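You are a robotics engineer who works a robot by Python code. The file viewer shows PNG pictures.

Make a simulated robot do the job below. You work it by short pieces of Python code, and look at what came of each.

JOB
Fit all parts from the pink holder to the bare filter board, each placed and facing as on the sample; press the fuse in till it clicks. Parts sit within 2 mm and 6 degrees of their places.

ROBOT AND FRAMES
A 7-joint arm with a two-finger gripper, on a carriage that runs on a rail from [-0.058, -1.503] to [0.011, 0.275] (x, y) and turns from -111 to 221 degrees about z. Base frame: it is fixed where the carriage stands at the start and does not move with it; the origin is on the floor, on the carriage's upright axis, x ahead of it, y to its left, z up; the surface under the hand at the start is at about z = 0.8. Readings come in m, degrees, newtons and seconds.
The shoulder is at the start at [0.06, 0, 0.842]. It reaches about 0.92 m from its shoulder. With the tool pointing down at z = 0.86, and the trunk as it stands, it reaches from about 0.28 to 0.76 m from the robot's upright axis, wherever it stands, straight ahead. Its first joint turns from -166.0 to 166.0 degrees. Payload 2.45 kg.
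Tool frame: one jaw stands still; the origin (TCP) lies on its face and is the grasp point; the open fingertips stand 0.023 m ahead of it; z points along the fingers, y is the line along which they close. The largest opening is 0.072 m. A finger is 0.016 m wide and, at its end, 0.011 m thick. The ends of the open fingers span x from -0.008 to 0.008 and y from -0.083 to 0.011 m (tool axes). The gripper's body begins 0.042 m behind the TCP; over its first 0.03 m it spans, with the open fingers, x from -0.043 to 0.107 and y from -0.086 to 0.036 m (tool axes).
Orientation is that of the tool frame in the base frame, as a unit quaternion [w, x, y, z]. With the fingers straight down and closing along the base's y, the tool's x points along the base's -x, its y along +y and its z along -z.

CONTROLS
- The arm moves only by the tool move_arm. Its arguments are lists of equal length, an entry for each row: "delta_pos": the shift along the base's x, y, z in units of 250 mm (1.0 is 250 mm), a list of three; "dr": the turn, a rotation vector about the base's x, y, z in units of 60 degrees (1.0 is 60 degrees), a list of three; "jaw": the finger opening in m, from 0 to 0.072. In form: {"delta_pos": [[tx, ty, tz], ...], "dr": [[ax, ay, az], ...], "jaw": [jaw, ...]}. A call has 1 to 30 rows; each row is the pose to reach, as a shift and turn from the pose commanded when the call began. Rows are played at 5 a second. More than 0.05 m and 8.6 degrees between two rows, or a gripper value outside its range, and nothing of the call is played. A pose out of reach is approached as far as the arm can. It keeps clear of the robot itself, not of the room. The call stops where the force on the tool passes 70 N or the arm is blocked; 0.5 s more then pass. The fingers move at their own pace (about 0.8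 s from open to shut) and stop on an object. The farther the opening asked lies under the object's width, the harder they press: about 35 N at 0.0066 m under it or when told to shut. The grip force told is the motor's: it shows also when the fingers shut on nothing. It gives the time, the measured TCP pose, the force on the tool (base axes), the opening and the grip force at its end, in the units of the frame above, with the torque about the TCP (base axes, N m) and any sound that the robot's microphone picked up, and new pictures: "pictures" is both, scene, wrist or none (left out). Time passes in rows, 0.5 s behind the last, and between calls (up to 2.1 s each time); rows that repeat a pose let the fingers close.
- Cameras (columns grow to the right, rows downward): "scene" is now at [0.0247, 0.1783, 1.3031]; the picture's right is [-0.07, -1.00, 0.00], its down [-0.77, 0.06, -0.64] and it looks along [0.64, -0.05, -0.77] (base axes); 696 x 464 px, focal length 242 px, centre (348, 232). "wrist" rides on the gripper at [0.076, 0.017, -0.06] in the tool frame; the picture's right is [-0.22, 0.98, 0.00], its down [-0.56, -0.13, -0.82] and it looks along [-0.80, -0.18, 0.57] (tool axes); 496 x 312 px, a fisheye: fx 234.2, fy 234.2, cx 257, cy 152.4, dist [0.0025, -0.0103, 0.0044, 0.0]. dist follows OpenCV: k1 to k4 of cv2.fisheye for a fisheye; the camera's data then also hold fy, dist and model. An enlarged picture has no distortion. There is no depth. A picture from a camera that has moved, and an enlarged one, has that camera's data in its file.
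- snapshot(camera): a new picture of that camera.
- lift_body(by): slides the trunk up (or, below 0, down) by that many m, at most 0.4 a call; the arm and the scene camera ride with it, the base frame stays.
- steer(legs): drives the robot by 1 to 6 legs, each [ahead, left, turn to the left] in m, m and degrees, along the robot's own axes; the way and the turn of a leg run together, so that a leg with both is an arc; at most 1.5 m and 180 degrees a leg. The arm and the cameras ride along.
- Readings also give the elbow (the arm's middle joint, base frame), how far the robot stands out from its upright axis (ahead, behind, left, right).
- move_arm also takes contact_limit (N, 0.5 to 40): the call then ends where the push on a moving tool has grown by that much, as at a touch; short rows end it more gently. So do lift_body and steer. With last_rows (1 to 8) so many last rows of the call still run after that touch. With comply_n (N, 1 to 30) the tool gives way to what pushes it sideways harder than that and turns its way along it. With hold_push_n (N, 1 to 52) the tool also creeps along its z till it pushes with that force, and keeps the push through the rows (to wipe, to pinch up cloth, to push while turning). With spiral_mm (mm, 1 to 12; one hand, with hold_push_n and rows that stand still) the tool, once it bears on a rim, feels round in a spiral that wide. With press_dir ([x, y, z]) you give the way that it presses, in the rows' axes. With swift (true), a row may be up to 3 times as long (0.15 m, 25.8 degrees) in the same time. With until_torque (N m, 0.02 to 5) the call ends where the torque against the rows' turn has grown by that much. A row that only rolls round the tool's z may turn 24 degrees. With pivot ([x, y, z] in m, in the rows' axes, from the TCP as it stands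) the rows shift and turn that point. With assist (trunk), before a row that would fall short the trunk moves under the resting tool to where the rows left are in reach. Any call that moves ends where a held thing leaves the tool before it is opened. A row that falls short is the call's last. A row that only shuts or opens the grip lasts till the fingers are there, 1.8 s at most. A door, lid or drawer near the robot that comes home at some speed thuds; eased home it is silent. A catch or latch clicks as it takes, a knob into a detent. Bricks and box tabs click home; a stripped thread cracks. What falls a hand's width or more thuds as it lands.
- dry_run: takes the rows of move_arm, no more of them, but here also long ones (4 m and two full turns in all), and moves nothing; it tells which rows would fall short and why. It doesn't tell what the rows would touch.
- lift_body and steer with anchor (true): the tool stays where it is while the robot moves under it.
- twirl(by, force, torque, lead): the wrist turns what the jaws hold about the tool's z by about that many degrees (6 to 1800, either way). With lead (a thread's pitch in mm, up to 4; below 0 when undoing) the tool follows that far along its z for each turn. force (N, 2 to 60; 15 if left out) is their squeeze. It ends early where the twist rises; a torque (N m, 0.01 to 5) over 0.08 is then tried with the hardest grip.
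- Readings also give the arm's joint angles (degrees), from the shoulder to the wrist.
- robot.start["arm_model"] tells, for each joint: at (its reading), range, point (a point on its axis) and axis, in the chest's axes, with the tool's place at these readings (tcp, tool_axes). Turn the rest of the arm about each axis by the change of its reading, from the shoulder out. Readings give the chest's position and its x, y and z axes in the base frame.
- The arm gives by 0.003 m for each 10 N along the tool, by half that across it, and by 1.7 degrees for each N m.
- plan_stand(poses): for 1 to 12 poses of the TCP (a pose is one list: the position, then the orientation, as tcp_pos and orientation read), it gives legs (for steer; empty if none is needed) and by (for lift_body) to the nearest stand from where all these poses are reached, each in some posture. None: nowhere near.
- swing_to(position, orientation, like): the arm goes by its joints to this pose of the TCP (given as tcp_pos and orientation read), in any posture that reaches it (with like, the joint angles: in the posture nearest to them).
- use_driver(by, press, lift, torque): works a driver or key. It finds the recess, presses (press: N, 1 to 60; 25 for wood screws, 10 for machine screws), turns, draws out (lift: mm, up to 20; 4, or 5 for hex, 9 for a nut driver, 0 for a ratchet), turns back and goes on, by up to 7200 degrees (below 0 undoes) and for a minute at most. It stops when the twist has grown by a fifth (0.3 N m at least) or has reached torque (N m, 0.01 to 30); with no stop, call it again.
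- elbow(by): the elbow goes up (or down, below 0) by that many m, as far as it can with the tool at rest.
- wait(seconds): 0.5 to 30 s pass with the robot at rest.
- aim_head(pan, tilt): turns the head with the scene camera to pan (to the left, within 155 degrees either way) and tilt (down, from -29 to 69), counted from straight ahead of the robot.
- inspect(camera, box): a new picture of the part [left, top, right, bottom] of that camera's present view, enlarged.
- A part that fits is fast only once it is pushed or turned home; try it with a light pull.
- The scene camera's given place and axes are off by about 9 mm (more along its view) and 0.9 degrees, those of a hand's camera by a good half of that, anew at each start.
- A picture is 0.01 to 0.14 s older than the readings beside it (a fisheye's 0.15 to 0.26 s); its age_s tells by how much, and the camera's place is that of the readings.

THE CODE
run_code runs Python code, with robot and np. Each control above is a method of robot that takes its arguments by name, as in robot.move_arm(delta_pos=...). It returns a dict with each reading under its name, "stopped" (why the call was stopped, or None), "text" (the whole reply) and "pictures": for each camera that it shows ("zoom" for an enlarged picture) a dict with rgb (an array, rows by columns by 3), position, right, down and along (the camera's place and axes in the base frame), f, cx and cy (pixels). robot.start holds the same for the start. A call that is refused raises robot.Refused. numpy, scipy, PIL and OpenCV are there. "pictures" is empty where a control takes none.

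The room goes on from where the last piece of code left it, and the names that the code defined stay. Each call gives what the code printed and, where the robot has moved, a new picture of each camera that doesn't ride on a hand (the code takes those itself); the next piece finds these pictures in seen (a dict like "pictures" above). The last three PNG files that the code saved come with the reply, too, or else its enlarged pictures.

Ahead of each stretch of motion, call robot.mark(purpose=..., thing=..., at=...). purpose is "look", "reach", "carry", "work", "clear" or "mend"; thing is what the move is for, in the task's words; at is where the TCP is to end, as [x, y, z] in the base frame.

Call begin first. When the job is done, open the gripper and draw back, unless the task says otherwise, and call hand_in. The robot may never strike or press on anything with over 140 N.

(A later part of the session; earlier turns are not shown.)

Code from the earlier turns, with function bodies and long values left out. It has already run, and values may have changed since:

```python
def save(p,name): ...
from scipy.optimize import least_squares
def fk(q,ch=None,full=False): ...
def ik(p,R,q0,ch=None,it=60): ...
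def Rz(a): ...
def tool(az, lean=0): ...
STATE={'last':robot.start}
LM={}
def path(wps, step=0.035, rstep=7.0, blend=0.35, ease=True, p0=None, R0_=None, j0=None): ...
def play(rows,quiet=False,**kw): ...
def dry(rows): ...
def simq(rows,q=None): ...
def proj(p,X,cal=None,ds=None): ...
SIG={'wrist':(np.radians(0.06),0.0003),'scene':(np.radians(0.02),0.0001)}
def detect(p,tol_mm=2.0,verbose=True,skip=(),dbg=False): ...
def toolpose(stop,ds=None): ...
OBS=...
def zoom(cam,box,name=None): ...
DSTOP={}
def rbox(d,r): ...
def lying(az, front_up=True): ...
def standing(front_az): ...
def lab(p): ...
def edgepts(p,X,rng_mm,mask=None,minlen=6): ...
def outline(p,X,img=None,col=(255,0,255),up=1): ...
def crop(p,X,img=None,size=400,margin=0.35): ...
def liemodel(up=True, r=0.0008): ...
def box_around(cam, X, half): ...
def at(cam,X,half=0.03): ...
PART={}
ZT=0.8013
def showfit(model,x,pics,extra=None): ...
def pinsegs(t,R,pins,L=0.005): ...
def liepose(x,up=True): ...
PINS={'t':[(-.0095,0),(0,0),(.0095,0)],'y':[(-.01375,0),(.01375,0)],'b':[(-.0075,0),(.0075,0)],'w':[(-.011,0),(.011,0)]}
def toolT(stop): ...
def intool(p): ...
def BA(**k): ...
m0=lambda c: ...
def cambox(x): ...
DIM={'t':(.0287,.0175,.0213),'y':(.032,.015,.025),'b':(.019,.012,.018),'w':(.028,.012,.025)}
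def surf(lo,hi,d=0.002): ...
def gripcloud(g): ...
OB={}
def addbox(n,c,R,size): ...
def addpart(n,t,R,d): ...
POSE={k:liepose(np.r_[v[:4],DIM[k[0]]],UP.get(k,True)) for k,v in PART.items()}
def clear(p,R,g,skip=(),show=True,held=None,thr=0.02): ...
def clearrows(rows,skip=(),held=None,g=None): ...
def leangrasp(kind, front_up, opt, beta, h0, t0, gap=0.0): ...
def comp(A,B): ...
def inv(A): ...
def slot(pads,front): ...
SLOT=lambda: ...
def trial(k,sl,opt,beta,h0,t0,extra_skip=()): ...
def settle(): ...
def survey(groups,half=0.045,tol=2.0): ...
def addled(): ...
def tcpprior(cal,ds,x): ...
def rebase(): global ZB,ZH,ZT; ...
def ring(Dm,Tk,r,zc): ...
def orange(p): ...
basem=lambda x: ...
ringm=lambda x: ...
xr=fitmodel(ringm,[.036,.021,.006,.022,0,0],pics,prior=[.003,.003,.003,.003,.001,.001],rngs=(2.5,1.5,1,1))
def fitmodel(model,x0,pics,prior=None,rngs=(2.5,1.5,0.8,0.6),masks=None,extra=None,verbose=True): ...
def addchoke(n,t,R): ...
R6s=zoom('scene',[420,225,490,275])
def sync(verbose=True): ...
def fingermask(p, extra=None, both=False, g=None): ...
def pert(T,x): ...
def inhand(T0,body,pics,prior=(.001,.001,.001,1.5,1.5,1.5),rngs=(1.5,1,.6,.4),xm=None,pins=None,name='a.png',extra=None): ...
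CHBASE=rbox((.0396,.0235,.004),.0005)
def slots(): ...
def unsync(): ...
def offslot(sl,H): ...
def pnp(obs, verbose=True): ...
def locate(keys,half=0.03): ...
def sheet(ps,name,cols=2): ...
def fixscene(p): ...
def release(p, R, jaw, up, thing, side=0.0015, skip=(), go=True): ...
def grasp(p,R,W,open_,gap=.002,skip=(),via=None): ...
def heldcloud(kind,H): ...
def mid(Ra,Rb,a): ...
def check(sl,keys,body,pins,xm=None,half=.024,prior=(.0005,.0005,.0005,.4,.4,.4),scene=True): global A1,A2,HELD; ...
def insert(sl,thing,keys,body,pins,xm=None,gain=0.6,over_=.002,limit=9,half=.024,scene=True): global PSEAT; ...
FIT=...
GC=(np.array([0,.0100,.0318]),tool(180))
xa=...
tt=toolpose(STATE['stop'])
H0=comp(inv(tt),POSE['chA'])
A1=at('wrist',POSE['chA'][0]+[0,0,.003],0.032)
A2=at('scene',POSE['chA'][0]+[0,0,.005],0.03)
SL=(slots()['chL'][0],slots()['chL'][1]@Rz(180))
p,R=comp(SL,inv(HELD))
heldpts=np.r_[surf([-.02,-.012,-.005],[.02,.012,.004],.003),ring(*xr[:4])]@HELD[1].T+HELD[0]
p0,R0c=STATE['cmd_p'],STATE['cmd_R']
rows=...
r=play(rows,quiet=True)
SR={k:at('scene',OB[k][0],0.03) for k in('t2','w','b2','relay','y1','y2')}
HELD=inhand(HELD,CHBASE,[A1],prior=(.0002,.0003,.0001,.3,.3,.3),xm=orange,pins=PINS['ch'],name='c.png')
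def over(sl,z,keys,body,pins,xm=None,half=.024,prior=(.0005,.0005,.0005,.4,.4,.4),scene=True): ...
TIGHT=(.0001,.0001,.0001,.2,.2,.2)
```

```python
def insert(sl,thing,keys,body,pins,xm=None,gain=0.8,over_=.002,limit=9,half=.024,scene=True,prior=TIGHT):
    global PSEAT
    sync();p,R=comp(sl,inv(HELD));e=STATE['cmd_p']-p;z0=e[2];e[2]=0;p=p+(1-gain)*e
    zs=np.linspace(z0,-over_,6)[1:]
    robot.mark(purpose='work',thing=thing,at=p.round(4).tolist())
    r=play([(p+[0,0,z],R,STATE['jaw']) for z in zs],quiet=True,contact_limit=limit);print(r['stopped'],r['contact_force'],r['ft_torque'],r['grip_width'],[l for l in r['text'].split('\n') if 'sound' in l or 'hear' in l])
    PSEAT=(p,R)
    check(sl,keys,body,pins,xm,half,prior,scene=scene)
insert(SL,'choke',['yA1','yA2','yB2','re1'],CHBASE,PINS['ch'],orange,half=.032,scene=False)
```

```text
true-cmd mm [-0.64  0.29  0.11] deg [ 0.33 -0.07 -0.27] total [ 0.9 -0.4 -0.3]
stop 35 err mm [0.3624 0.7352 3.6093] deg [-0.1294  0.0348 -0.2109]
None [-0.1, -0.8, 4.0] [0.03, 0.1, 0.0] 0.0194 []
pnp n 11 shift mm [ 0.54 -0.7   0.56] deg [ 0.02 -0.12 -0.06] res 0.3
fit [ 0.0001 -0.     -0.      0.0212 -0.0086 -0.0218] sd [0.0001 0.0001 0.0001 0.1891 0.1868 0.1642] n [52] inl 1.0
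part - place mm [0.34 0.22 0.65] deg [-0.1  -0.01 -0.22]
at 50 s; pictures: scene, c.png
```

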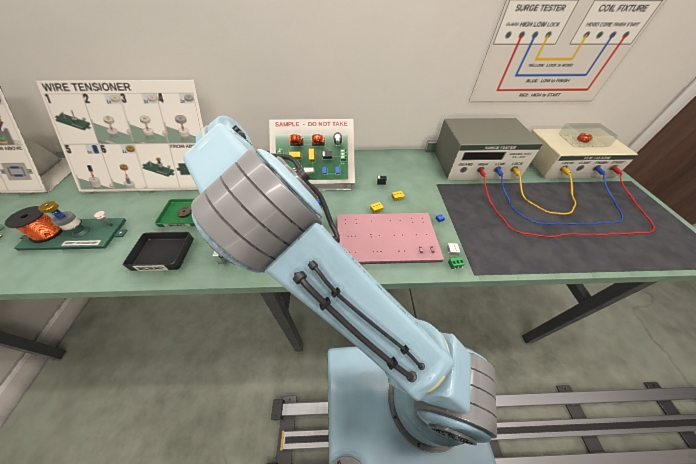

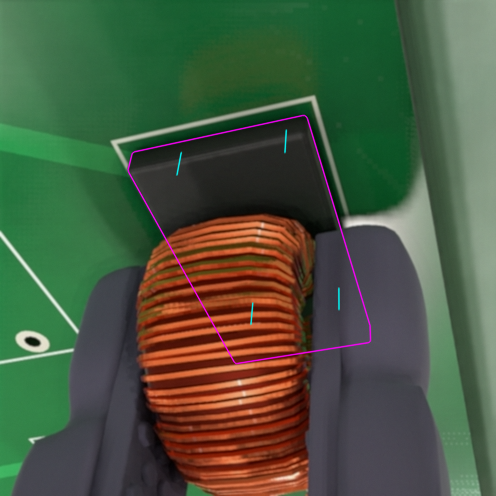

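```python
addchoke('chL',*SL)
for k in('y1','y2','w','t2','b2'):
    FIT[k]=[q for q in FIT[k] if q is not R6s]+[SR[k]]
    x=fitmodel(liemodel(),np.r_[PART[k][:3],ZT,PART[k][4:]],FIT[k],prior=[.003,.003,4,.0001]+[.0003]*3,rngs=(1.5,1,.6));PART[k]=x
    POSE[k]=liepose(x);addpart(k,*POSE[k],x[4:7])
DIM['y']=(.0319,.0149,.0249);DIM['w']=tuple(PART['w'][4:7].round(4));DIM['b']=(.0189,.0119,.0179)
p,R=PSEAT
release(p,R,0.028,[p+R[:,1]*.003+[0,0,.045]],'choke',side=.002)
unsync()
GY=leangrasp('y',True,'A',36,.012,.0085);p,R=comp(POSE['y2'],GY)
pre=p+R[:,1]*.003-0.02*R[:,2]+[0,0,.008]
p0,R0c=STATE['cmd_p'],STATE['cmd_R']
rows=path([([.50,.25,.945],mid(R0c,R,.35),0.034),(pre+[-.005,.02,.05],mid(R0c,R,.95),0.040),(pre,R,0.040,0.02)],step=.04,rstep=8)
clearrows(rows);print(simq(rows)[[0,-1]].round(0));dry(rows)
```

```text
fit [ 0.5097  0.0495 21.1055  0.8003  0.0318  0.015   0.0247] sd [0.0001 0.     0.1299 0.0001 0.0001 0.0001 0.0001] n [108, 113, 119, 108] inl 0.96
fit [ 0.5565 -0.0214 10.7536  0.8002  0.0319  0.0149  0.0248] sd [0.0001 0.0001 0.1651 0.0001 0.0001 0.0001 0.0001] n [110, 118, 110] inl 0.99
fit [  0.3613  -0.1089 -95.7444   0.8      0.0279   0.0123   0.0235] sd [0.     0.     0.1366 0.0001 0.     0.0001 0.0001] n [109, 155, 104, 101] inl 0.84
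fit [ 0.3063 -0.112   4.8145  0.8005  0.0286  0.0168  0.0217] sd [0.     0.     0.1041 0.     0.0001 0.0001 0.    ] n [116, 158, 116, 106] inl 0.88
fit [  0.4779  -0.1184 198.0328   0.8002   0.0188   0.0118   0.0178] sd [0.0001 0.0001 0.4194 0.0001 0.0001 0.0001 0.0001] n [71, 71] inl 1.0
  path: fix/chL 0.1@0; fix/chLbase 6.5@0; mov/chL 7.2@1; mov/chLbase 9.2@0; mov/board 10.6@0; fix/board 10.8@0
stop 36 err mm [-1.135  -0.8401  0.3946] deg [-0.2129 -0.0437  0.1131]
None [0.4, 0.0, -0.3] 0.028
  path: cam/sampletall -2.9@8; cam/sampleparts -0.7@8; cam/card 14.3@9; fix/y2 14.5@14; mov/y2 15.4@14; fix/chL 16.8@0; mov/chL 17.7@0
[[-66.  38. -43.  77.  -4.  92.  91.   0.]
 [-22.  57. -54.  65. -28. 135.  92.   0.]]
15 rows: every row is in reach
at 52 s; pictures: scene
```

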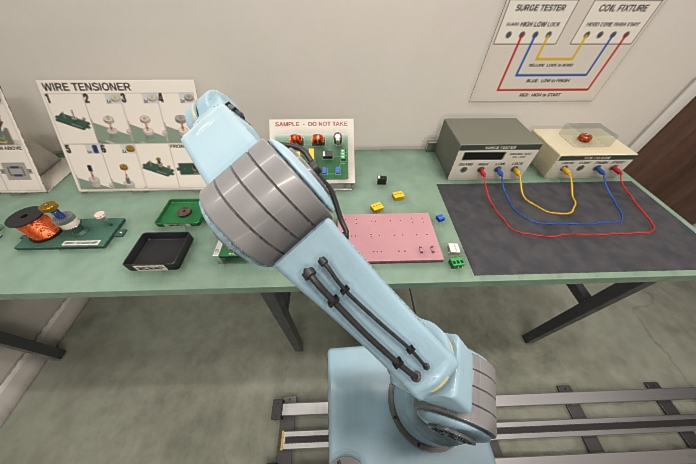

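```python
print(STATE['last']['joint angles'],STATE['last']['elbow'])
def cleararm(Q):
    best={}
    for k,q in enumerate(Q):
        _,_,pts,_=fk(q[:7],None,True)
        for nm,a,b,rad in[('upper',pts[1],pts[3],.085),('fore',pts[3],pts[4],.08),('fore2',pts[4],pts[5],.06)]:
            X=np.linspace(a,b,12)
            for n,(c,Ro,h) in OB.items():
                qq=np.abs((X-c)@Ro)-h;d=(np.linalg.norm(np.maximum(qq,0),axis=1)+np.minimum(qq.max(1),0)).min()-rad
                if d<best.get((nm,n),(0.06,))[0]:best[(nm,n)]=(d,k)
    print('  arm: '+'; '.join('%s/%s %.0f@%d'%(*k,v[0]*1000,v[1]) for k,v in sorted(best.items(),key=lambda kv:kv[1])[:6]))
rows=path([([.47,.26,.945],mid(R0c,R,.25),0.034),([.51,.04,.925],mid(R0c,R,.75),0.040),(pre+[-.005,.0,.03],R,0.040),(pre,R,0.040,0.02)],step=.04,rstep=8)
clearrows(rows);Q=simq(rows);print(Q[[0,-1]].round(0));cleararm(Q);dry(rows)
pb,Rb=comp(slots()['yB'],GY)
r2=path([(p+[0,0,.04],R),([.48,.15,.93],mid(R,Rb,.6)),(pb+[0,0,.04],Rb),(pb,Rb)],p0=p,R0_=R);Q2=simq(r2,Q[-1,:7]);print(Q2[-1].round(0));cleararm(Q2)
```

```text
[-66.1, 38.4, -41.5, 75.5, -1.8, 89.6, 90.4] [0.1931, 0.2424, 1.1415]
  path: fix/y2 14.5@14; mov/y2 15.4@14; fix/chL 16.8@0; mov/chL 18.8@0
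[[-66.  37. -43.  78.  -3.  91.  91.   0.]
 [-22.  57. -54.  65. -28. 135.  92.   0.]]
  arm: 
15 rows: every row is in reach
[-53.  26. -34. 121.  72.  70.  27.   0.]
  arm:
at 52 s; pictures: scene
```

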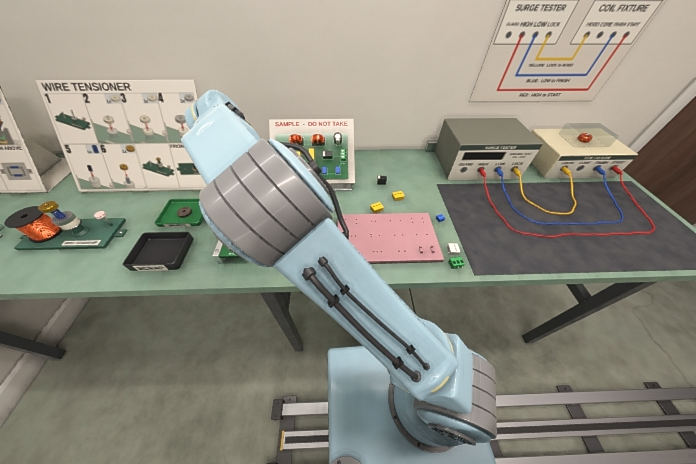

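```python
robot.mark(purpose='reach',thing='yellow capacitor',at=p.round(4).tolist())
r=play(rows,quiet=True);print(r['stopped'],r['contact_force'],r['joint angles']);settle()
ps=locate(['h6','h8','h10','h20'],.04)
def relook(k,up=True,half=.03):
    A=at('wrist',OB[k][0],half);B=at('scene',OB[k][0],half)
    x=fitmodel(liemodel(up),PART[k],[A],prior=[.001,.001,1,.0001,.0001,.0001,.0001],rngs=(2,1,.6,.5),masks=[worldmask(A)]);print('moved',(x-PART[k])[:3]*[1000,1000,1])
    sheet([outline(A,liemodel(up)(PART[k])),outline(B,liemodel(up)(PART[k]))],'a.png');return x
def worldmask(p_):
    return fingermask(intool(p_),both=True,g=STATE['last']['grip_width'])
x=relook('y2')
```

```text
stop 37 err mm [-0.4548  2.4206 -0.9625] deg [ 0.0158  0.1439 -0.2693]
None [-0.2, -0.5, -0.5] [-21.7, 56.9, -52.1, 64.2, -29.0, 135.4, 93.0]
pnp n 16 shift mm [-1.45 -1.16  0.49] deg [ 0.   -0.06 -0.13] res 0.36
fit [ 0.5556 -0.0212 10.8273  0.8002  0.032   0.0147  0.0247] sd [0.0002 0.0001 0.297  0.0001 0.0001 0.0001 0.0001] n [107] inl 1.0
moved [-0.8832  0.1197  0.0736]
at 55 s; pictures: scene, a.png
```

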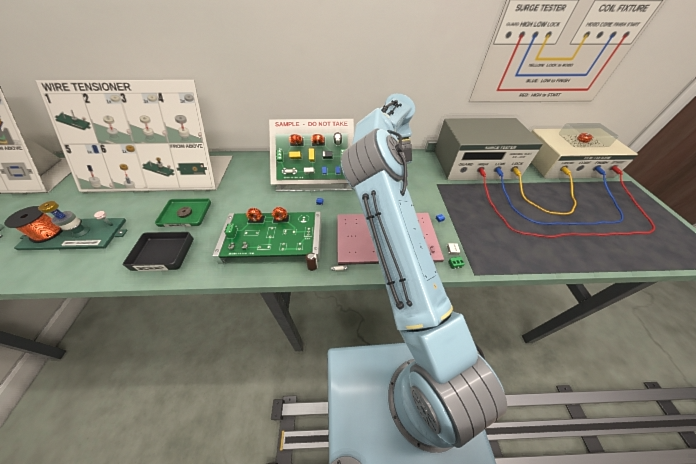

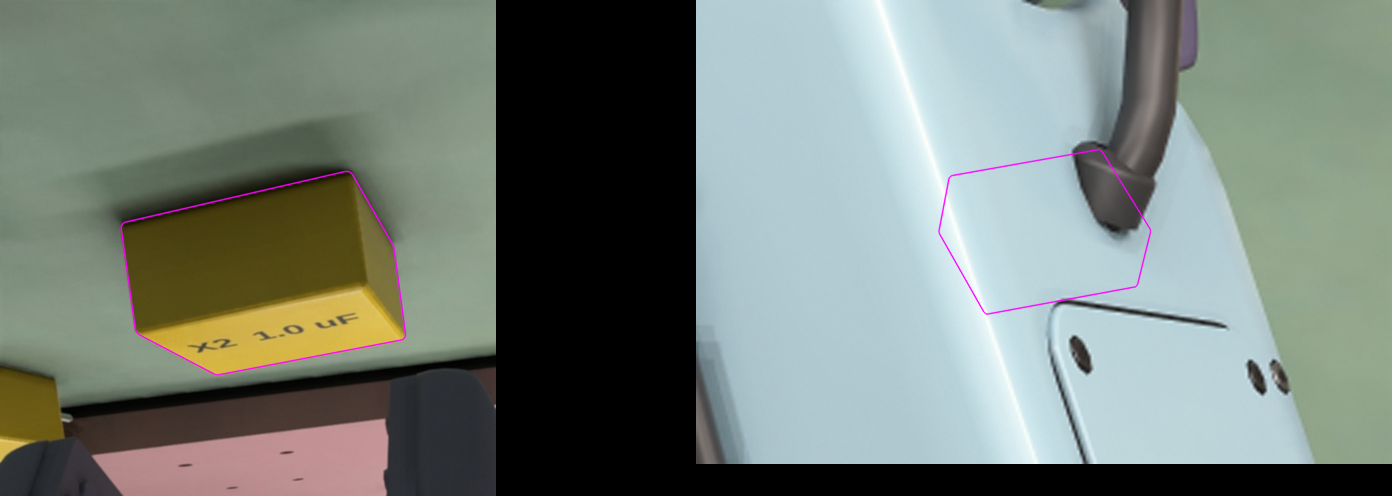

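```python
sync();p,R=comp(POSE['y2'],GY);print((STATE['cmd_p']-p)@R*1000)
grasp(p,R,DIM['y'][0],0.040,gap=.0025)
ps=locate(['h6','h8','h10'],.04)
YB=rbox(DIM['y'],.0008)
tt=toolpose(STATE['stop']);H0=comp(inv(tt),POSE['y2']);print(H0[0],inv(GY)[0]);H0[0][1]=-DIM['y'][0]/2+.0003
A1=at('wrist',OB['y2'][0],0.026)
HELD=inhand(H0,YB,[A1],prior=(.0007,.0007,.0007,.5,.4,.5),pins=PINS['y'],name='c.png');print(HELD)
```

```text
true-cmd mm [-0.    1.38 -0.24] deg [-0.07  0.1  -0.23] total [ 0.2  0.6 -0.6]
[ -4.3551   1.6447 -26.427 ]
  path: fix/y2 0.5@4; mov/table 3.6@4; fix/table 3.6@4; mov/y2 6.6@3; body/relay 17.8@4; cam/table 18.4@4
stop 39 err mm [ 0.1609 -0.542  -0.6821] deg [ 0.0924 -0.3222  0.2028]
None [-0.19, 0.49, 0.62] 0.0306 35.6
pnp n 2 shift mm [-0.82 -1.08 -0.59] deg [-0.   -0.01  0.08] res 0.39
[-0.0095 -0.0177  0.0312] [-0.0091 -0.0159  0.0309]
fit [-0.0007 -0.0005  0.0004 -0.1307  0.4311 -0.2472] sd [0.0003 0.0003 0.0003 0.3541 0.231  0.3291] n [78] inl 0.94
(array([-0.0102, -0.0161,  0.0316]), array([[-0.002 ,  0.5882,  0.8087],
       [ 1.    ,  0.0001,  0.0024],
       [ 0.0014,  0.8087, -0.5882]]))
at 58 s; pictures: scene, c.png
```

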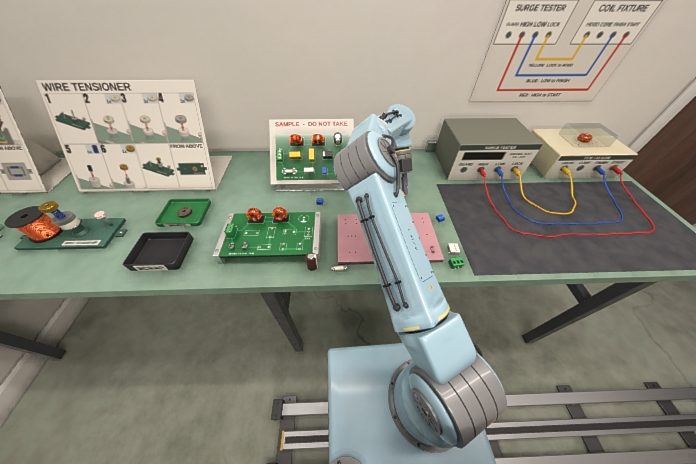

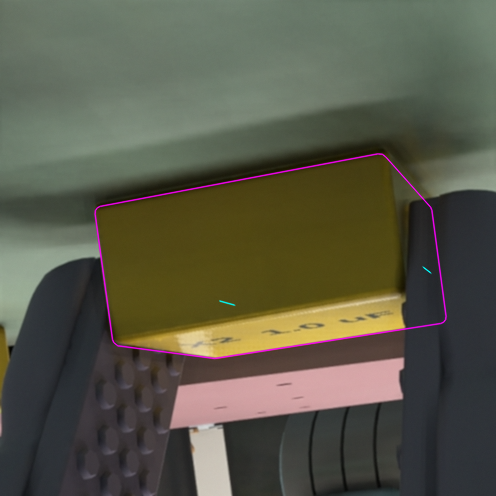

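```python
OB.pop('y2');unsync();SL=slots()['yB']
p,R=comp(SL,inv(HELD));p0,R0c=STATE['cmd_p'],STATE['cmd_R']
rows=path([(p0+[-.008,0,.035],R0c,None,.02),([.49,.08,.925],mid(R0c,R,.45)),(p+[-.012,-.03,.06],mid(R0c,R,.95)),(p+[-.004,0,.03],R,None,.025),(p+[-.001,0,.0095],R,None,.02)],step=0.04,rstep=8)
clearrows(rows,held=heldcloud('y',HELD),g=.0315);Q=simq(rows);print(Q[[0,-1]].round(0));cleararm(Q);dry(rows)
```

```text
path: held/board 4.5@18; fix/chR 5.4@18; held/table 5.5@0; fix/table 9.2@0; mov/table 9.2@0; fix/chRbase 13.9@18; mov/board 16.3@18; fix/board 16.4@18; held/chRbase 18.7@18; held/chR 20.0@18
[[-24.  56. -54.  71. -23. 128.  95.   0.]
 [-52.  24. -33. 121.  71.  69.  30.   0.]]
  arm: 
19 rows: every row is in reach
at 58 s; pictures: scene
```

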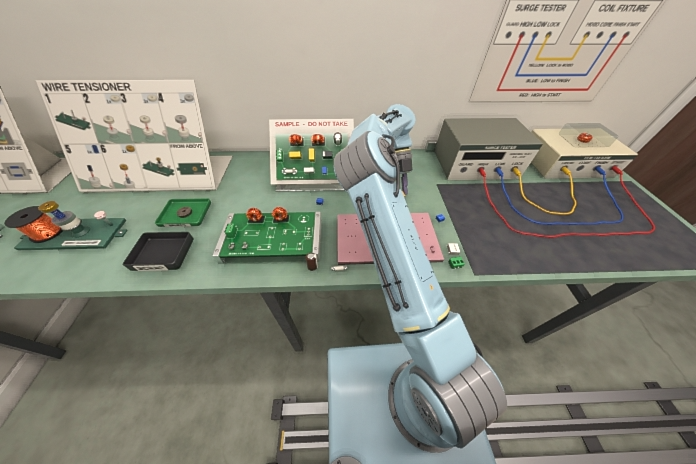

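```python
robot.mark(purpose='carry',thing='yellow capacitor',at=p.round(4).tolist())
r=play(rows,quiet=True);print(r['stopped'],r['contact_force'],r['grip_width'],r['grasp_force'],r['joint angles']);settle()
KY=['yA1','yA2','w1','re1','bA1','re3']
check(SL,KY,YB,PINS['y'],half=.03,prior=(.0003,.0003,.0003,.2,.2,.3),scene=False);print(HELD[0])
save(robot.snapshot(camera='wrist')['pictures']['wrist'],'a.png')
```

```text
stop 41 err mm [0.9547 3.0975 0.5296] deg [0.1825 0.1506 0.0199]
None [0.6, -0.5, 0.4] 0.0306 34.7 [-53.2, 24.3, -34.6, 120.4, 70.7, 69.7, 30.0]
pnp n 6 shift mm [ 0.49 -0.45 -0.91] deg [-0.03 -0.01 -0.05] res 0.2
fit [ 0.0006  0.0002 -0.0002  0.1521 -0.3534 -0.2152] sd [0.0001 0.0001 0.0002 0.1752 0.1603 0.2138] n [82] inl 0.72
part - place mm [ 0.17  2.52 11.03] deg [-0.32  0.11  0.11]
[-0.0096 -0.0159  0.0314]
at 62 s; pictures: scene, c.png, a.png
```

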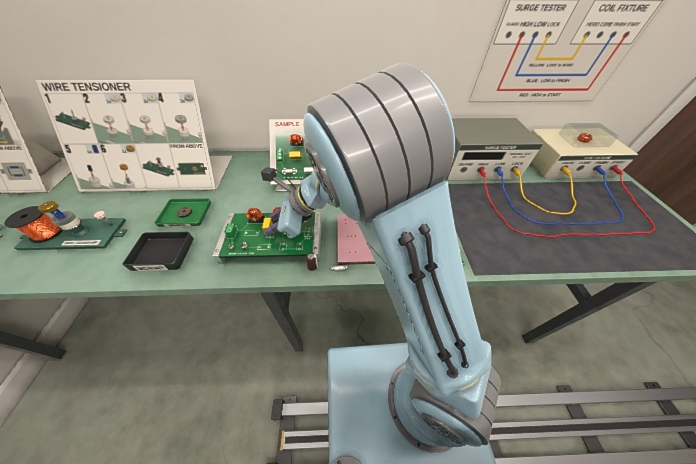

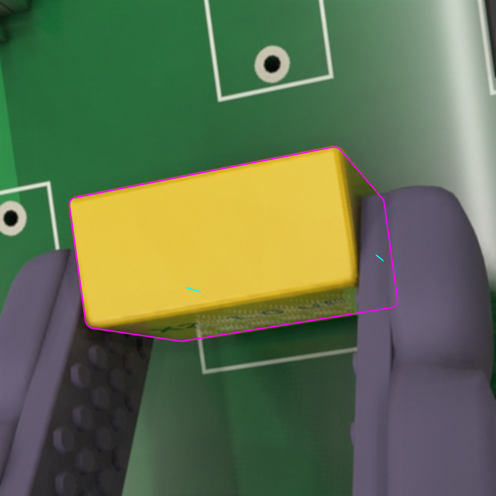

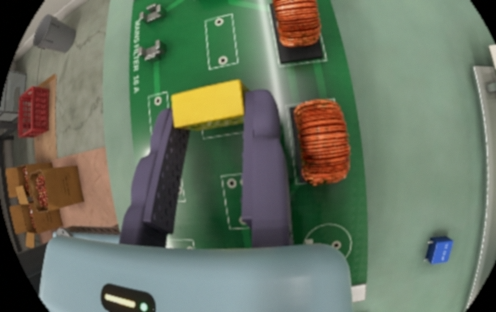

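```python
HELD=inhand(HELD,YB,[A1,A2],prior=(.0005,.0005,.0005,.5,.5,.5),pins=PINS['y'],name='b.png',rngs=(.8,.5,.4));offslot(SL,HELD);print(HELD[0])
over(SL,.0063,KY,YB,PINS['y'],None,.03,(.0002,.0002,.0002,.3,.3,.3),True)
```

```text
fit [ 0.0003  0.0004 -0.0006 -0.1157 -0.2702 -0.1738] sd [0.0001 0.0001 0.0001 0.2711 0.1519 0.2634] n [82, 35] inl 1.0
part - place mm [ 0.56  2.24 11.63] deg [-0.6  -0.09  0.12]
[-0.0093 -0.0155  0.0309]
true-cmd mm [0.95 2.28 0.92] deg [ 0.04  0.18 -0.14] total [1.2 1.5 0.5]
stop 43 err mm [-1.9307 -1.0436 -1.6234] deg [-0.0181 -0.1973  0.055 ]
None [-0.2, -0.9, -0.5]
pnp n 9 shift mm [ 0.18 -1.03 -0.04] deg [ 0.03  0.09 -0.  ] res 2.03
fit [ 0.      0.     -0.0001 -0.0996 -0.1493 -0.009 ] sd [0.0001 0.0001 0.0001 0.1991 0.1426 0.2039] n [82, 37] inl 0.99
part - place mm [-0.62 -1.    4.89] deg [-0.12 -0.07  0.12]
at 64 s; pictures: scene, b.png, c.png
```

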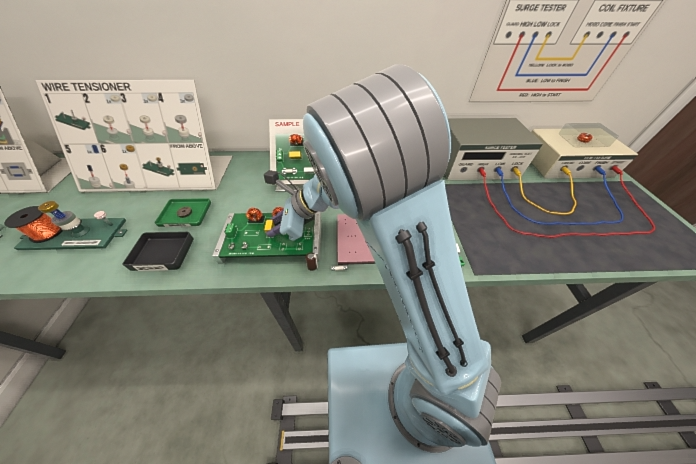

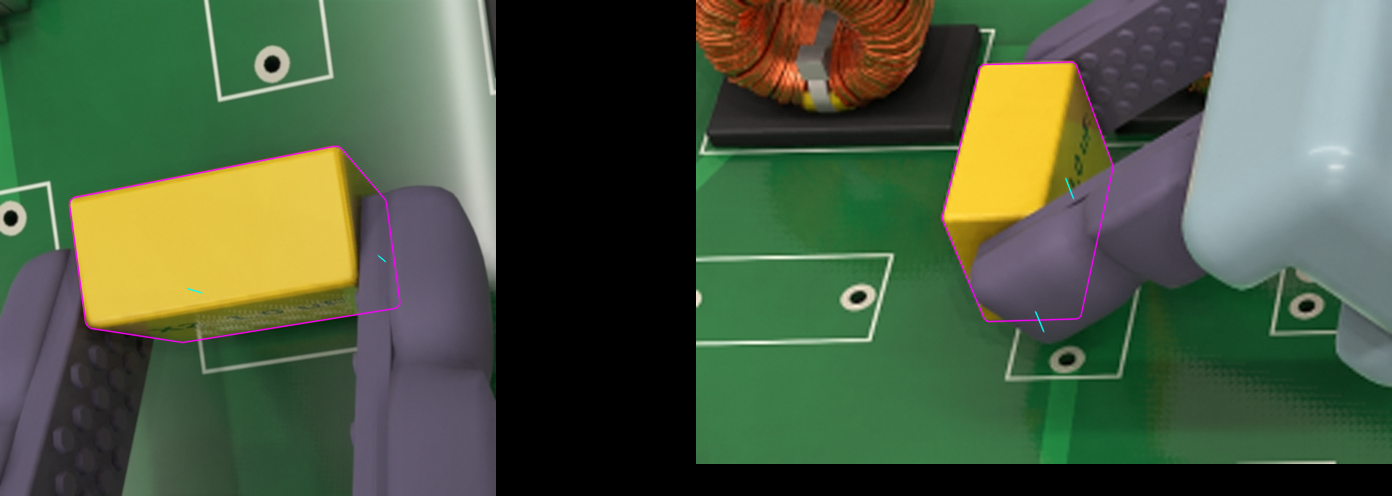

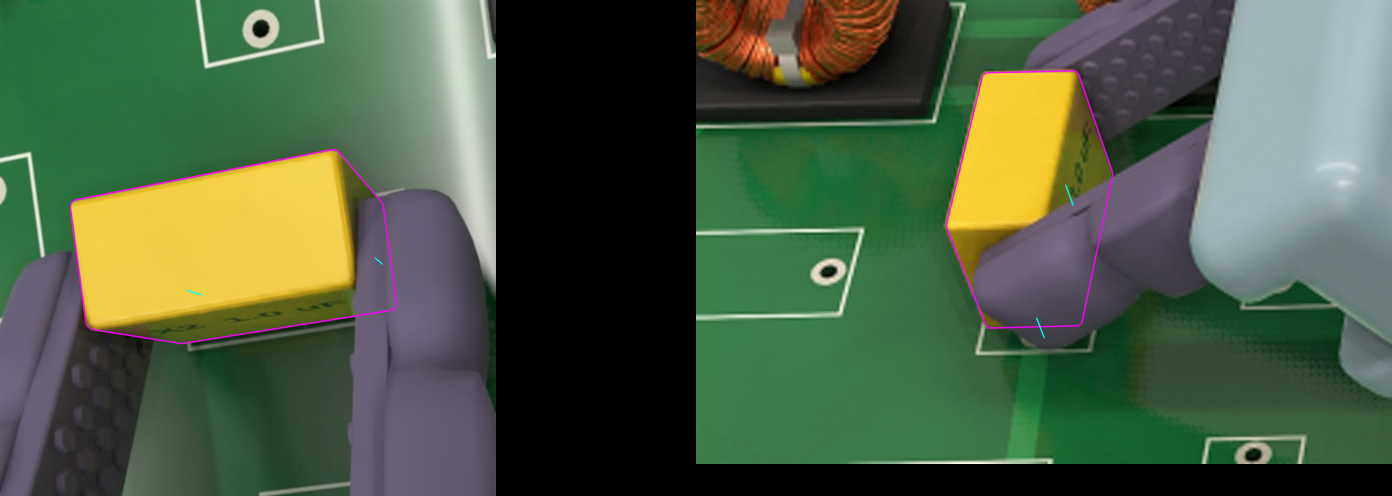

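```python
def pnp(obs,verbose=True):
    s_=STATE['stop'];key=('wrist',s_);ob=[o for o in obs if o[0]['cam']=='wrist']
    def res(x):
        ds={key:x};r=[x[:3]/SIG['wrist'][0],x[3:]/0.0007,(toolpose(s_,ds)[0]-STATE['last']['tcp_pos'])/0.0007]
        r+=[(proj(o[0],LM[o[1]],None,ds)-o[2:4])/max(o[4],0.4) for o in ob];return np.concatenate(r)
    s=least_squares(res,np.zeros(6),x_scale=1e-3,loss='soft_l1',f_scale=2)
    for it in range(4):
        e=np.linalg.norm(s.fun[9:].reshape(-1,2),axis=1)
        if len(e)<3 or e.max()<3:break
        if verbose:print('drop',ob[e.argmax()][1],e.max().round(1))
        ob.pop(e.argmax());s=least_squares(res,s.x,x_scale=1e-3,loss='soft_l1',f_scale=2)
    DSTOP[key]=s.x
    if verbose:print('pnp',sorted({o[1] for o in ob}),'shift mm',(s.x[3:]*1000).round(2),'deg',np.degrees(s.x[:3]).round(2),'res',np.abs(s.fun[9:]).mean().round(2) if ob else None)
    return ob
def locate(keys,half=0.03):
    ps=[q for q in(at('wrist',LM[k],half) for k in keys) if q is not None]
    DSTOP.pop(('wrist',STATE['stop']),None)
    ob=[o for q in ps for o in detect(q,2.2,False)];pnp(ob,False)
    ob=[o for q in ps for o in detect(q,0.6,False)];ob=pnp(ob);return ps
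OBS[:]=[o for o in OBS if o[0]['stop']<=22]
check(SL,KY,YB,PINS['y'],None,.03,TIGHT,True)
def insert(sl,thing,keys,body,pins,xm=None,gain=0.8,over_=.002,limit=9,half=.024,scene=True,prior=TIGHT):
    global PSEAT
    sync();p,R=comp(sl,inv(HELD));e=STATE['cmd_p']-p;z0=e[2];e[2]=0;p=p+(1-gain)*e
    zs=np.r_[min(z0,max(z0-.001,.0056)),np.linspace(min(z0,.0056),-over_,5)[1:]]
    robot.mark(purpose='work',thing=thing,at=p.round(4).tolist())
    r=play([(p+[0,0,z],R,STATE['jaw']) for z in zs],quiet=True,contact_limit=limit);print(r['stopped'],r['contact_force'],r['ft_torque'],r['grip_width'],[l for l in r['text'].split('\n') if 'sound' in l or 'hear' in l])
    PSEAT=(p,R)
    check(sl,keys,body,pins,xm,half,prior,scene=scene)
insert(SL,'yellow capacitor',KY,YB,PINS['y'],half=.03)
```

```text
drop re3 7.3
drop re3 11.3
pnp ['re2', 'w1', 'yA1', 'yA2'] shift mm [-0.13 -1.    0.16] deg [-0.03  0.   -0.12] res 0.35
fit [ 0.      0.     -0.     -0.0247 -0.0246 -0.0204] sd [0.0001 0.0001 0.0001 0.1464 0.118  0.147 ] n [82, 37] inl 1.0
part - place mm [-0.69 -1.04  5.03] deg [-0.21 -0.18 -0.01]
true-cmd mm [-0.75 -0.96 -1.32] deg [-0.04 -0.09  0.08] total [ 0.4  0.5 -0.8]
stop 45 err mm [-0.2997 -0.5432  2.1465] deg [ 0.787  -0.053   0.0096]
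None [0.2, 1.0, 7.5] [0.14, 0.24, -0.07] 0.0306 []
pnp ['re1', 're2', 're3', 'w1', 'yA1', 'yA2'] shift mm [ 0.66 -0.25  0.9 ] deg [-0.17 -0.06 -0.01] res 0.63
fit [-0.      0.      0.     -0.0044  0.1034 -0.0174] sd [0.0001 0.0001 0.0001 0.1437 0.1157 0.1445] n [82, 37] inl 0.99
part - place mm [-0.19 -0.15  0.47] deg [ 0.55 -0.15 -0.05]
at 65 s; pictures: scene, c.png
```

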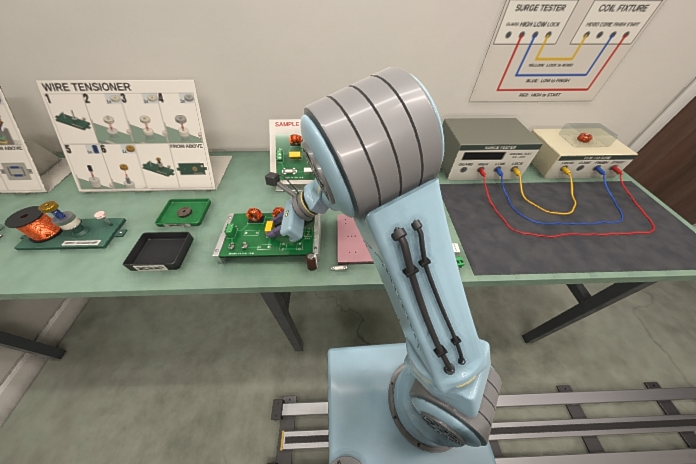

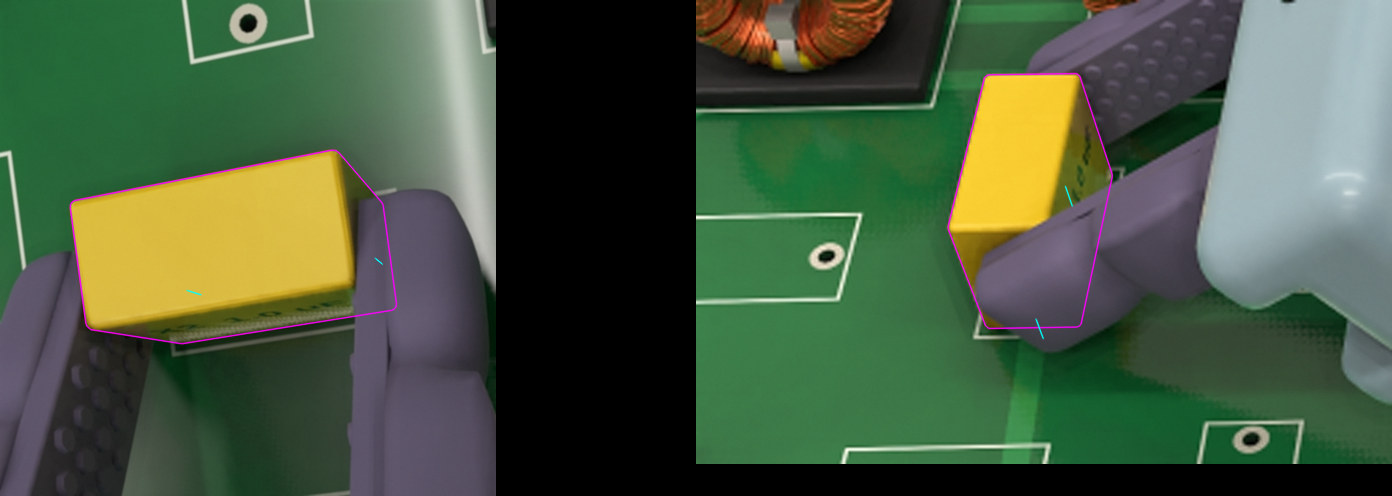

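```python
addpart('yB',*SL,DIM['y'])
p,R=PSEAT
release(p,R,0.039,[p+R[:,1]*.0015+[0,-.012,.022],p+R[:,1]*.001+[0,-.02,.045]],'yellow capacitor',side=.0015)
unsync()
trial('y1','yA','A',35,.012,.0085)
GY=leangrasp('y',True,'A',35,.012,.0085);p,R=comp(POSE['y1'],GY)
pre=p+R[:,1]*.003-0.018*R[:,2]+[0,0,.010]
p0,R0c=STATE['cmd_p'],STATE['cmd_R']
rows=path([([.46,.17,.93],mid(R0c,R,.4),0.040),([.515,.05,.895],mid(R0c,R,.9),0.040),(pre,R,0.040,0.02)],step=.04,rstep=8)
clearrows(rows);Q=simq(rows);print(Q[[0,-1]].round(0));cleararm(Q);dry(rows)
```

```text
path: fix/yB 0.1@0; fix/chR 3.4@1; fix/board 5.7@0; mov/board 5.9@0; fix/chRbase 6.1@0; mov/yB 7.1@0; body/board 18.1@0
stop 46 err mm [-2.1989 -1.3019  0.0509] deg [ 0.0625 -0.0381  0.011 ]
None [0.6, -0.7, 0.2] 0.039
y1 yA A 35 [0.5389 0.0437 0.8277] [0.4053 0.3771 0.8594]
  fix/table 3.9; mov/table 3.9; mov/holder 9.0; cam/relay 14.1
  fix/board 5.4; mov/board 5.4; mov/IN 7.3; fix/yB 11.6; mov/clipL 14.4; fix/clipR 18.9; mov/clipR 19.6
  pick + [-12  40  -7  84 -39 109 131] - [  -9   40   -2   84 -151 -109   23]
  place + [ -59   24    5  118 -101   59  -63] - [-57  24   7 118 111 -60 149]
  path: fix/chR 13.1@0; fix/y1 14.7@15; mov/y1 15.6@15; cam/card 19.4@14
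[[-53.  19. -39. 120.  61.  71.  39.   0.]
 [-37.  51. -55.  80. -22. 121.  98.   0.]]
  arm: fore2/sampletall 27@15; fore2/sampleparts 29@15; fore2/card 43@15
16 rows: every row is in reach
at 67 s; pictures: scene
```

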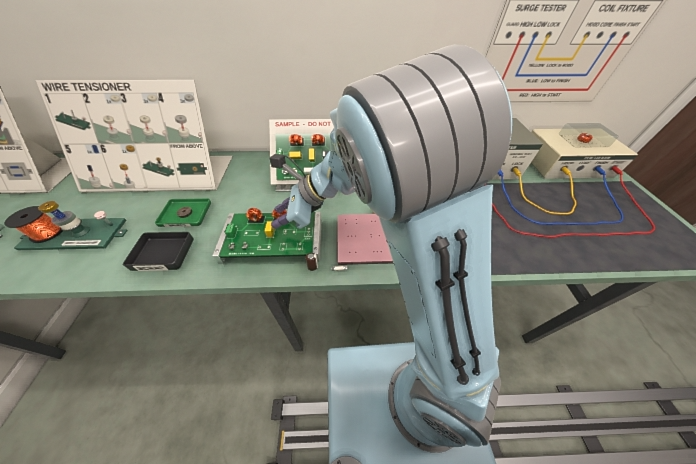

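```python
print(STATE['last']['joint angles'],STATE['last']['elbow'])
pb,Rb=comp(slots()['yA'],GY)
r2=path([(p+[0,0,.04],R),([.46,.15,.94],mid(R,Rb,.5)),(pb+[0,0,.05],Rb),(pb,Rb)],p0=p,R0_=R);Q2=simq(r2,Q[-1,:7]);print(Q2[-1].round(0),fk(Q2[-1,:7],None,True)[2][3]);cleararm(Q2)
long=[rows[5],rows[10],rows[-1],(p,R,.04)]+r2[3::3]+[r2[-1]]
dry(long)
qs=np.array(STATE['last']['joint angles']);tgt=pre+[-.006,0,.03];qt,e=ik(tgt,R,[-9,38,0,84,-42,112,134]);print(qt.round(0),e)
sw=[(*fk(qs+(qt-qs)*a_),.04) for a_ in np.linspace(0,1,21)[1:]];clearrows(sw);print(np.array([s_[0] for s_ in sw])[::3])
```

```text
[-52.8, 19.9, -37.2, 120.3, 64.6, 72.0, 33.3] [0.179, 0.1168, 1.2126]
[-115.   74.  -97.  118.   65.   38.  167.    0.] [-0.0695  0.367   0.9627]
  arm: fore2/sampletall 30@0; fore2/sampleparts 32@0; fore2/card 46@0
10 rows: every row is in reach
[ -8.  38.  -1.  79. -49. 121. 126.] 2.481814063658736e-07
  path: cam/sampleparts -12.5@17; cam/card 1.7@18; fix/railR 7.8@9; fix/chR 9.9@3; fix/board 11.4@9
[[0.4385 0.2987 0.9023]
 [0.4404 0.2832 0.8903]
 [0.4479 0.2551 0.8794]
 [0.4619 0.2168 0.8718]
 [0.4822 0.1707 0.8689]
 [0.5072 0.1191 0.8712]
 [0.5345 0.0638 0.8788]]
at 67 s; pictures: scene
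```

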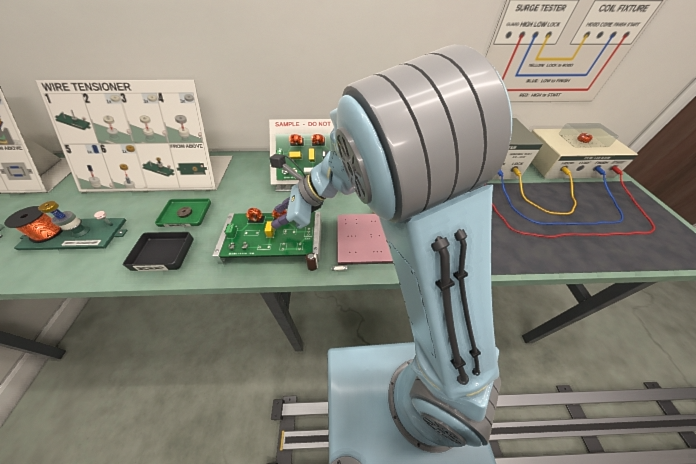

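```python
Rm=mid(R0c,R,.7)
for tgt in([.46,.09,.97],[.45,.10,1.0]):
    tgt=np.array(tgt);qt,e=ik(tgt,Rm,[-5,25,15,100,-25,100,125]);print(qt.round(0),e)
    sw=[(*fk(qs+(qt-qs)*a_),.04) for a_ in np.linspace(0,1,21)[1:]];clearrows(sw);print(np.array([s_[0] for s_ in sw])[::4])
    rows=path([([.52,.045,.895],mid(R0c,R,.95),0.040),(pre,R,0.040,0.02)],step=.04,rstep=8,p0=tgt,R0_=Rm)
    Q=simq(rows,qt);print(Q[-1].round(0));cleararm(Q)
    Q2=simq(r2,Q[-1,:7]);print(Q2[::3].round(0),fk(Q2[-1,:7],None,True)[2][3])
```

```text
[  0.  14.  13.  97. -27.  99. 121.] 9.609948742082115e-07
  path: fix/chR 14.7@0
[[0.4361 0.2967 0.9067]
 [0.4286 0.2722 0.9112]
 [0.4277 0.2354 0.9188]
 [0.4343 0.1885 0.9308]
 [0.4475 0.1341 0.9496]]
[ -5.  40.   5.  80. -49. 117. 132.   0.]
  arm: fore2/sampletall 27@6; fore2/sampleparts 29@6; fore2/card 43@6
[[  -5.   39.    5.   83.  -47.  113.  134.    0.]
 [  -7.   26.    7.   93.  -36.   95.  151.    0.]
 [ -15.   13.    5.  106.  -27.   71.  172.    0.]
 [ -98.   22.  -80.  115.    6.   48.  171.    0.]
 [-113.   46.  -92.  118.   36.   35.  172.    0.]
 [-116.   69.  -96.  117.   59.   35.  172.    0.]] [-0.0682  0.3589  0.9864]
[ -1.  12.  14.  95. -30. 105. 120.] 2.619556535538751e-06
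  path: fix/chR 15.6@0
[[0.4356 0.2976 0.9085]
 [0.4261 0.2759 0.9199]
 [0.4232 0.2409 0.9336]
 [0.4281 0.1953 0.9512]
 [0.4394 0.1424 0.9754]]
[ -5.  40.   6.  80. -49. 117. 132.   0.]
  arm: fore2/sampletall 27@7; fore2/sampleparts 29@7; fore2/card 43@7
[[  -4.   39.    6.   83.  -47.  114.  134.    0.]
 [  -6.   26.    8.   93.  -36.   95.  151.    0.]
 [ -15.   13.    5.  106.  -27.   71.  172.    0.]
 [ -98.   22.  -80.  115.    6.   48.  171.    0.]
 [-113.   46.  -92.  118.   36.   35.  172.    0.]
 [-116.   69.  -96.  117.   59.   35.  172.    0.]] [-0.0682  0.3589  0.9864]
at 67 s; pictures: none, as the robot has not moved
```

```python
rows=path([([.46,.17,.93],mid(R0c,R,.4),0.040),([.515,.05,.895],mid(R0c,R,.9),0.040),(pre,R,0.040,0.02)],step=.04,rstep=8)
Q=simq(rows)
up=path([(p+[-.01,0,.035],R),([.49,.06,.94],tool(21,15))],p0=p,R0_=R);qa=simq(up,Q[-1,:7])[-1,:7]
for like in([-57,24,7,118,111,-60,149],[-59,24,5,118,-101,59,-63]):
    qt,e=ik(pb+[0,0,.10],Rb,like);print(qa.round(0),qt.round(0),e)
    sw=[(*fk(qa+(qt-qa)*a_),.032) for a_ in np.linspace(0,1,21)[1:]];print(np.array([np.r_[s_[0],s_[1][:,2]] for s_ in sw])[::3])
robot.mark(purpose='reach',thing='yellow capacitor',at=p.round(4).tolist())
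r=play(rows,quiet=True);print(r['stopped'],r['contact_force'],r['joint angles']);settle()
ps=locate(['h4','h6','h8','h18'],.04)
x=relook('y1')
```

```text
[-54.  33. -68.  95. -10. 103. 109.] [-55.  16.   9. 111. 125. -64. 130.] 2.69426636493196e-06
[[ 0.5054  0.0842  0.9257 -0.1524 -0.05   -0.9871]
 [ 0.5444  0.1722  0.9001  0.1219  0.1419 -0.9824]
 [ 0.5654  0.2636  0.903   0.3704  0.338  -0.8652]
 [ 0.5653  0.3354  0.9241  0.5755  0.4339 -0.6932]
 [ 0.5437  0.3773  0.9459  0.73    0.3927 -0.5594]
 [ 0.4993  0.391   0.957   0.8189  0.2439 -0.5196]
 [ 0.432   0.3833  0.959   0.8301  0.0406 -0.5561]]
[-54.  33. -68.  95. -10. 103. 109.] [-58.  16.   6. 111. -89.  62. -85.] 4.000520599136543e-06
[[ 0.4852  0.0643  0.9327 -0.2618 -0.1603 -0.9517]
 [ 0.4764  0.0811  0.917  -0.2462 -0.3625 -0.8989]
 [ 0.4754  0.1068  0.9098 -0.1171 -0.5275 -0.8415]
 [ 0.4779  0.1462  0.9098  0.1025 -0.6089 -0.7866]
 [ 0.4764  0.2019  0.9165  0.3665 -0.5729 -0.7332]
 [ 0.4613  0.2722  0.9303  0.6147 -0.4096 -0.6741]
 [ 0.4239  0.3508  0.9511  0.7868 -0.1384 -0.6016]]
stop 47 err mm [ 0.3688 -0.4551  0.1939] deg [ 0.0202 -0.1908 -0.0719]
None [-0.2, 0.0, -0.7] [-37.1, 51.2, -55.3, 79.3, -21.8, 120.9, 98.3]
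pnp ['h10', 'h11', 'h13', 'h14', 'h15', 'h16', 'h17', 'h18', 'h20', 'h21', 'h27', 'h3', 'h4', 'h5', 'h7', 'h8', 'h9'] shift mm [-0.48 -1.82  0.91] deg [-0.04  0.02 -0.06] res 0.18
fit [ 0.5092  0.0494 21.1817  0.8003  0.0319  0.0149  0.0247] sd [0.0002 0.0001 0.2846 0.0001 0.0001 0.0001 0.0001] n [108] inl 0.91
moved [-0.5105 -0.1555  0.0762]
at 71 s; pictures: scene, a.png
```

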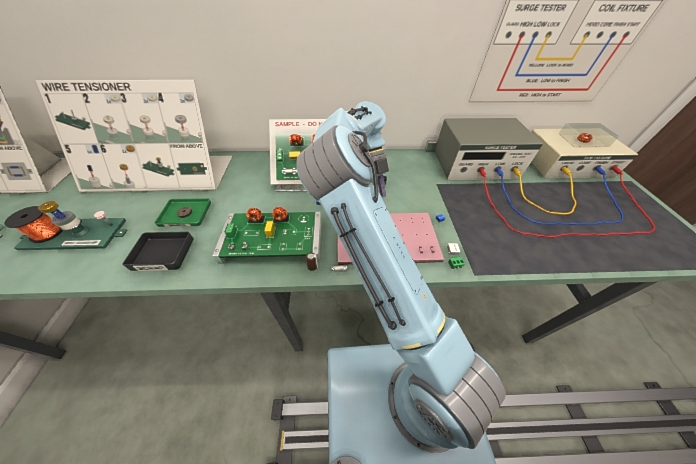

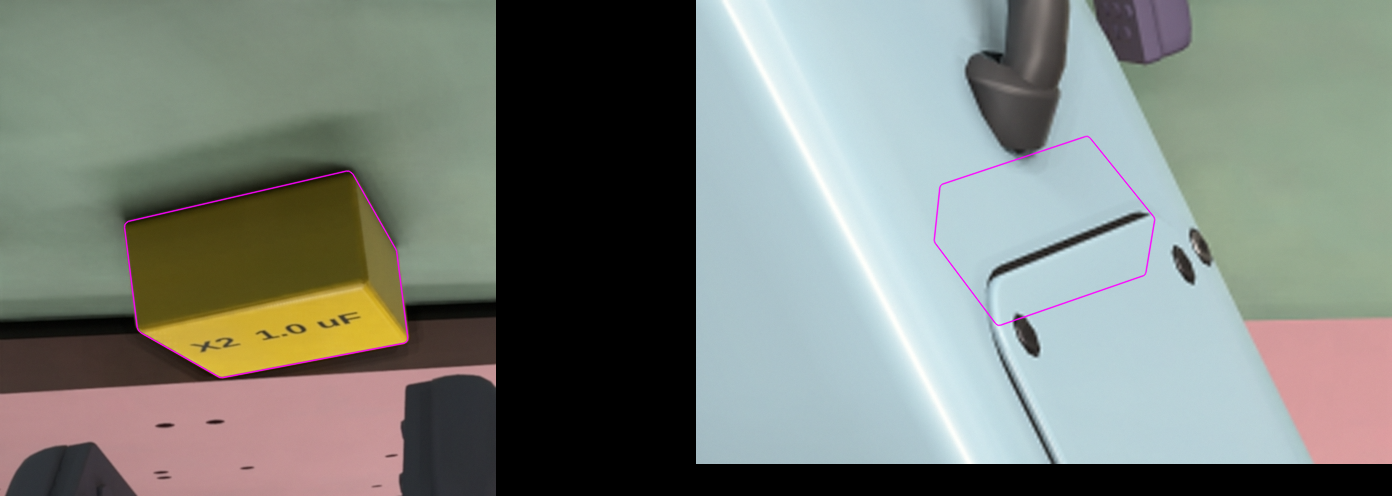

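```python
sync();p,R=comp(POSE['y1'],GY);print((STATE['cmd_p']-p)@R*1000)
grasp(p,R,DIM['y'][0],0.040,gap=.0025)
ps=locate(['h4','h6','h8'],.04)
tt=toolpose(STATE['stop']);H0=comp(inv(tt),POSE['y1']);print(H0[0],inv(GY)[0]);H0[0][1]=-.0155
A1=at('wrist',OB['y1'][0],0.026)
HELD=inhand(H0,YB,[A1],prior=(.0007,.0007,.0007,.5,.4,.5),pins=PINS['y'],name='c.png');print(HELD)
OB.pop('y1');unsync();SL=slots()['yA']
p,R=comp(SL,inv(HELD));p0,R0c=STATE['cmd_p'],STATE['cmd_R']
up=path([(p0+[-.005,0,.035],R0c,None,.02),([.485,.07,.985],tool(30,10))],step=.04)
hc_=heldcloud('y',HELD);clearrows(up,held=hc_,g=.0315);qa=simq(up)[-1,:7]
qt,e=ik(p+[0,0,.10],R,[-58,16,6,111,-89,62,-85]);print(qa.round(0),qt.round(0))
sw=[(*fk(qa+(qt-qa)*a_),.032) for a_ in np.linspace(0,1,21)];clearrows(up+sw,held=hc_,g=.0315);print(np.array([s_[0] for s_ in sw])[::3])
cleararm([qa+(qt-qa)*a_ for a_ in np.linspace(0,1,21)])
```

```text
true-cmd mm [-0.19 -0.29  0.14] deg [ 0.08 -0.25 -0.04] total [ 0.  -1.1 -0.3]
[ -6.0511   3.2047 -26.1414]
  path: fix/y1 0.6@4; fix/table 3.9@4; mov/table 3.9@4; mov/y1 6.4@2; mov/holder 8.7@4; cam/relay 12.4@3
stop 49 err mm [-0.1992  2.7303 -0.7614] deg [0.0555 0.1843 0.2514]
None [0.33, 0.05, -0.26] 0.0308 32.6
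pnp ['h13', 'h17', 'h3', 'h5', 'h7', 'h8', 'h9'] shift mm [-0.42 -0.73  0.19] deg [-0.01 -0.02  0.05] res 0.37
[-0.0106 -0.0158  0.03  ] [-0.0092 -0.0159  0.0307]
fit [-0.0006 -0.0005  0.0008 -0.2088  0.7712 -0.0445] sd [0.0003 0.0003 0.0003 0.3547 0.2293 0.3361] n [78] inl 0.94
(array([-0.0113, -0.016 ,  0.0307]), array([[-0.0022,  0.5864,  0.81  ],
       [ 1.    ,  0.0055, -0.0013],
       [-0.0052,  0.81  , -0.5864]]))
  path: held/holder 5.2@0; held/table 6.1@0; fix/table 8.9@0; mov/table 8.9@0; mov/holder 12.2@0; cam/relay 14.4@0
[-58.  26. -67.  93. -14. 102. 106.] [-57.  15.   6. 110. -87.  62. -86.]
  path: held/holder 5.2@0; held/table 6.1@0; fix/table 8.9@0; mov/table 8.9@0; mov/holder 12.2@0; cam/relay 14.4@0
[[0.485  0.07   0.9854]
 [0.4787 0.0859 0.9622]
 [0.4777 0.1093 0.9478]
 [0.4796 0.1441 0.9405]
 [0.4787 0.1929 0.9392]
 [0.4677 0.2554 0.9434]
 [0.439  0.3273 0.9526]]
  arm:
at 73 s; pictures: scene, c.png
```

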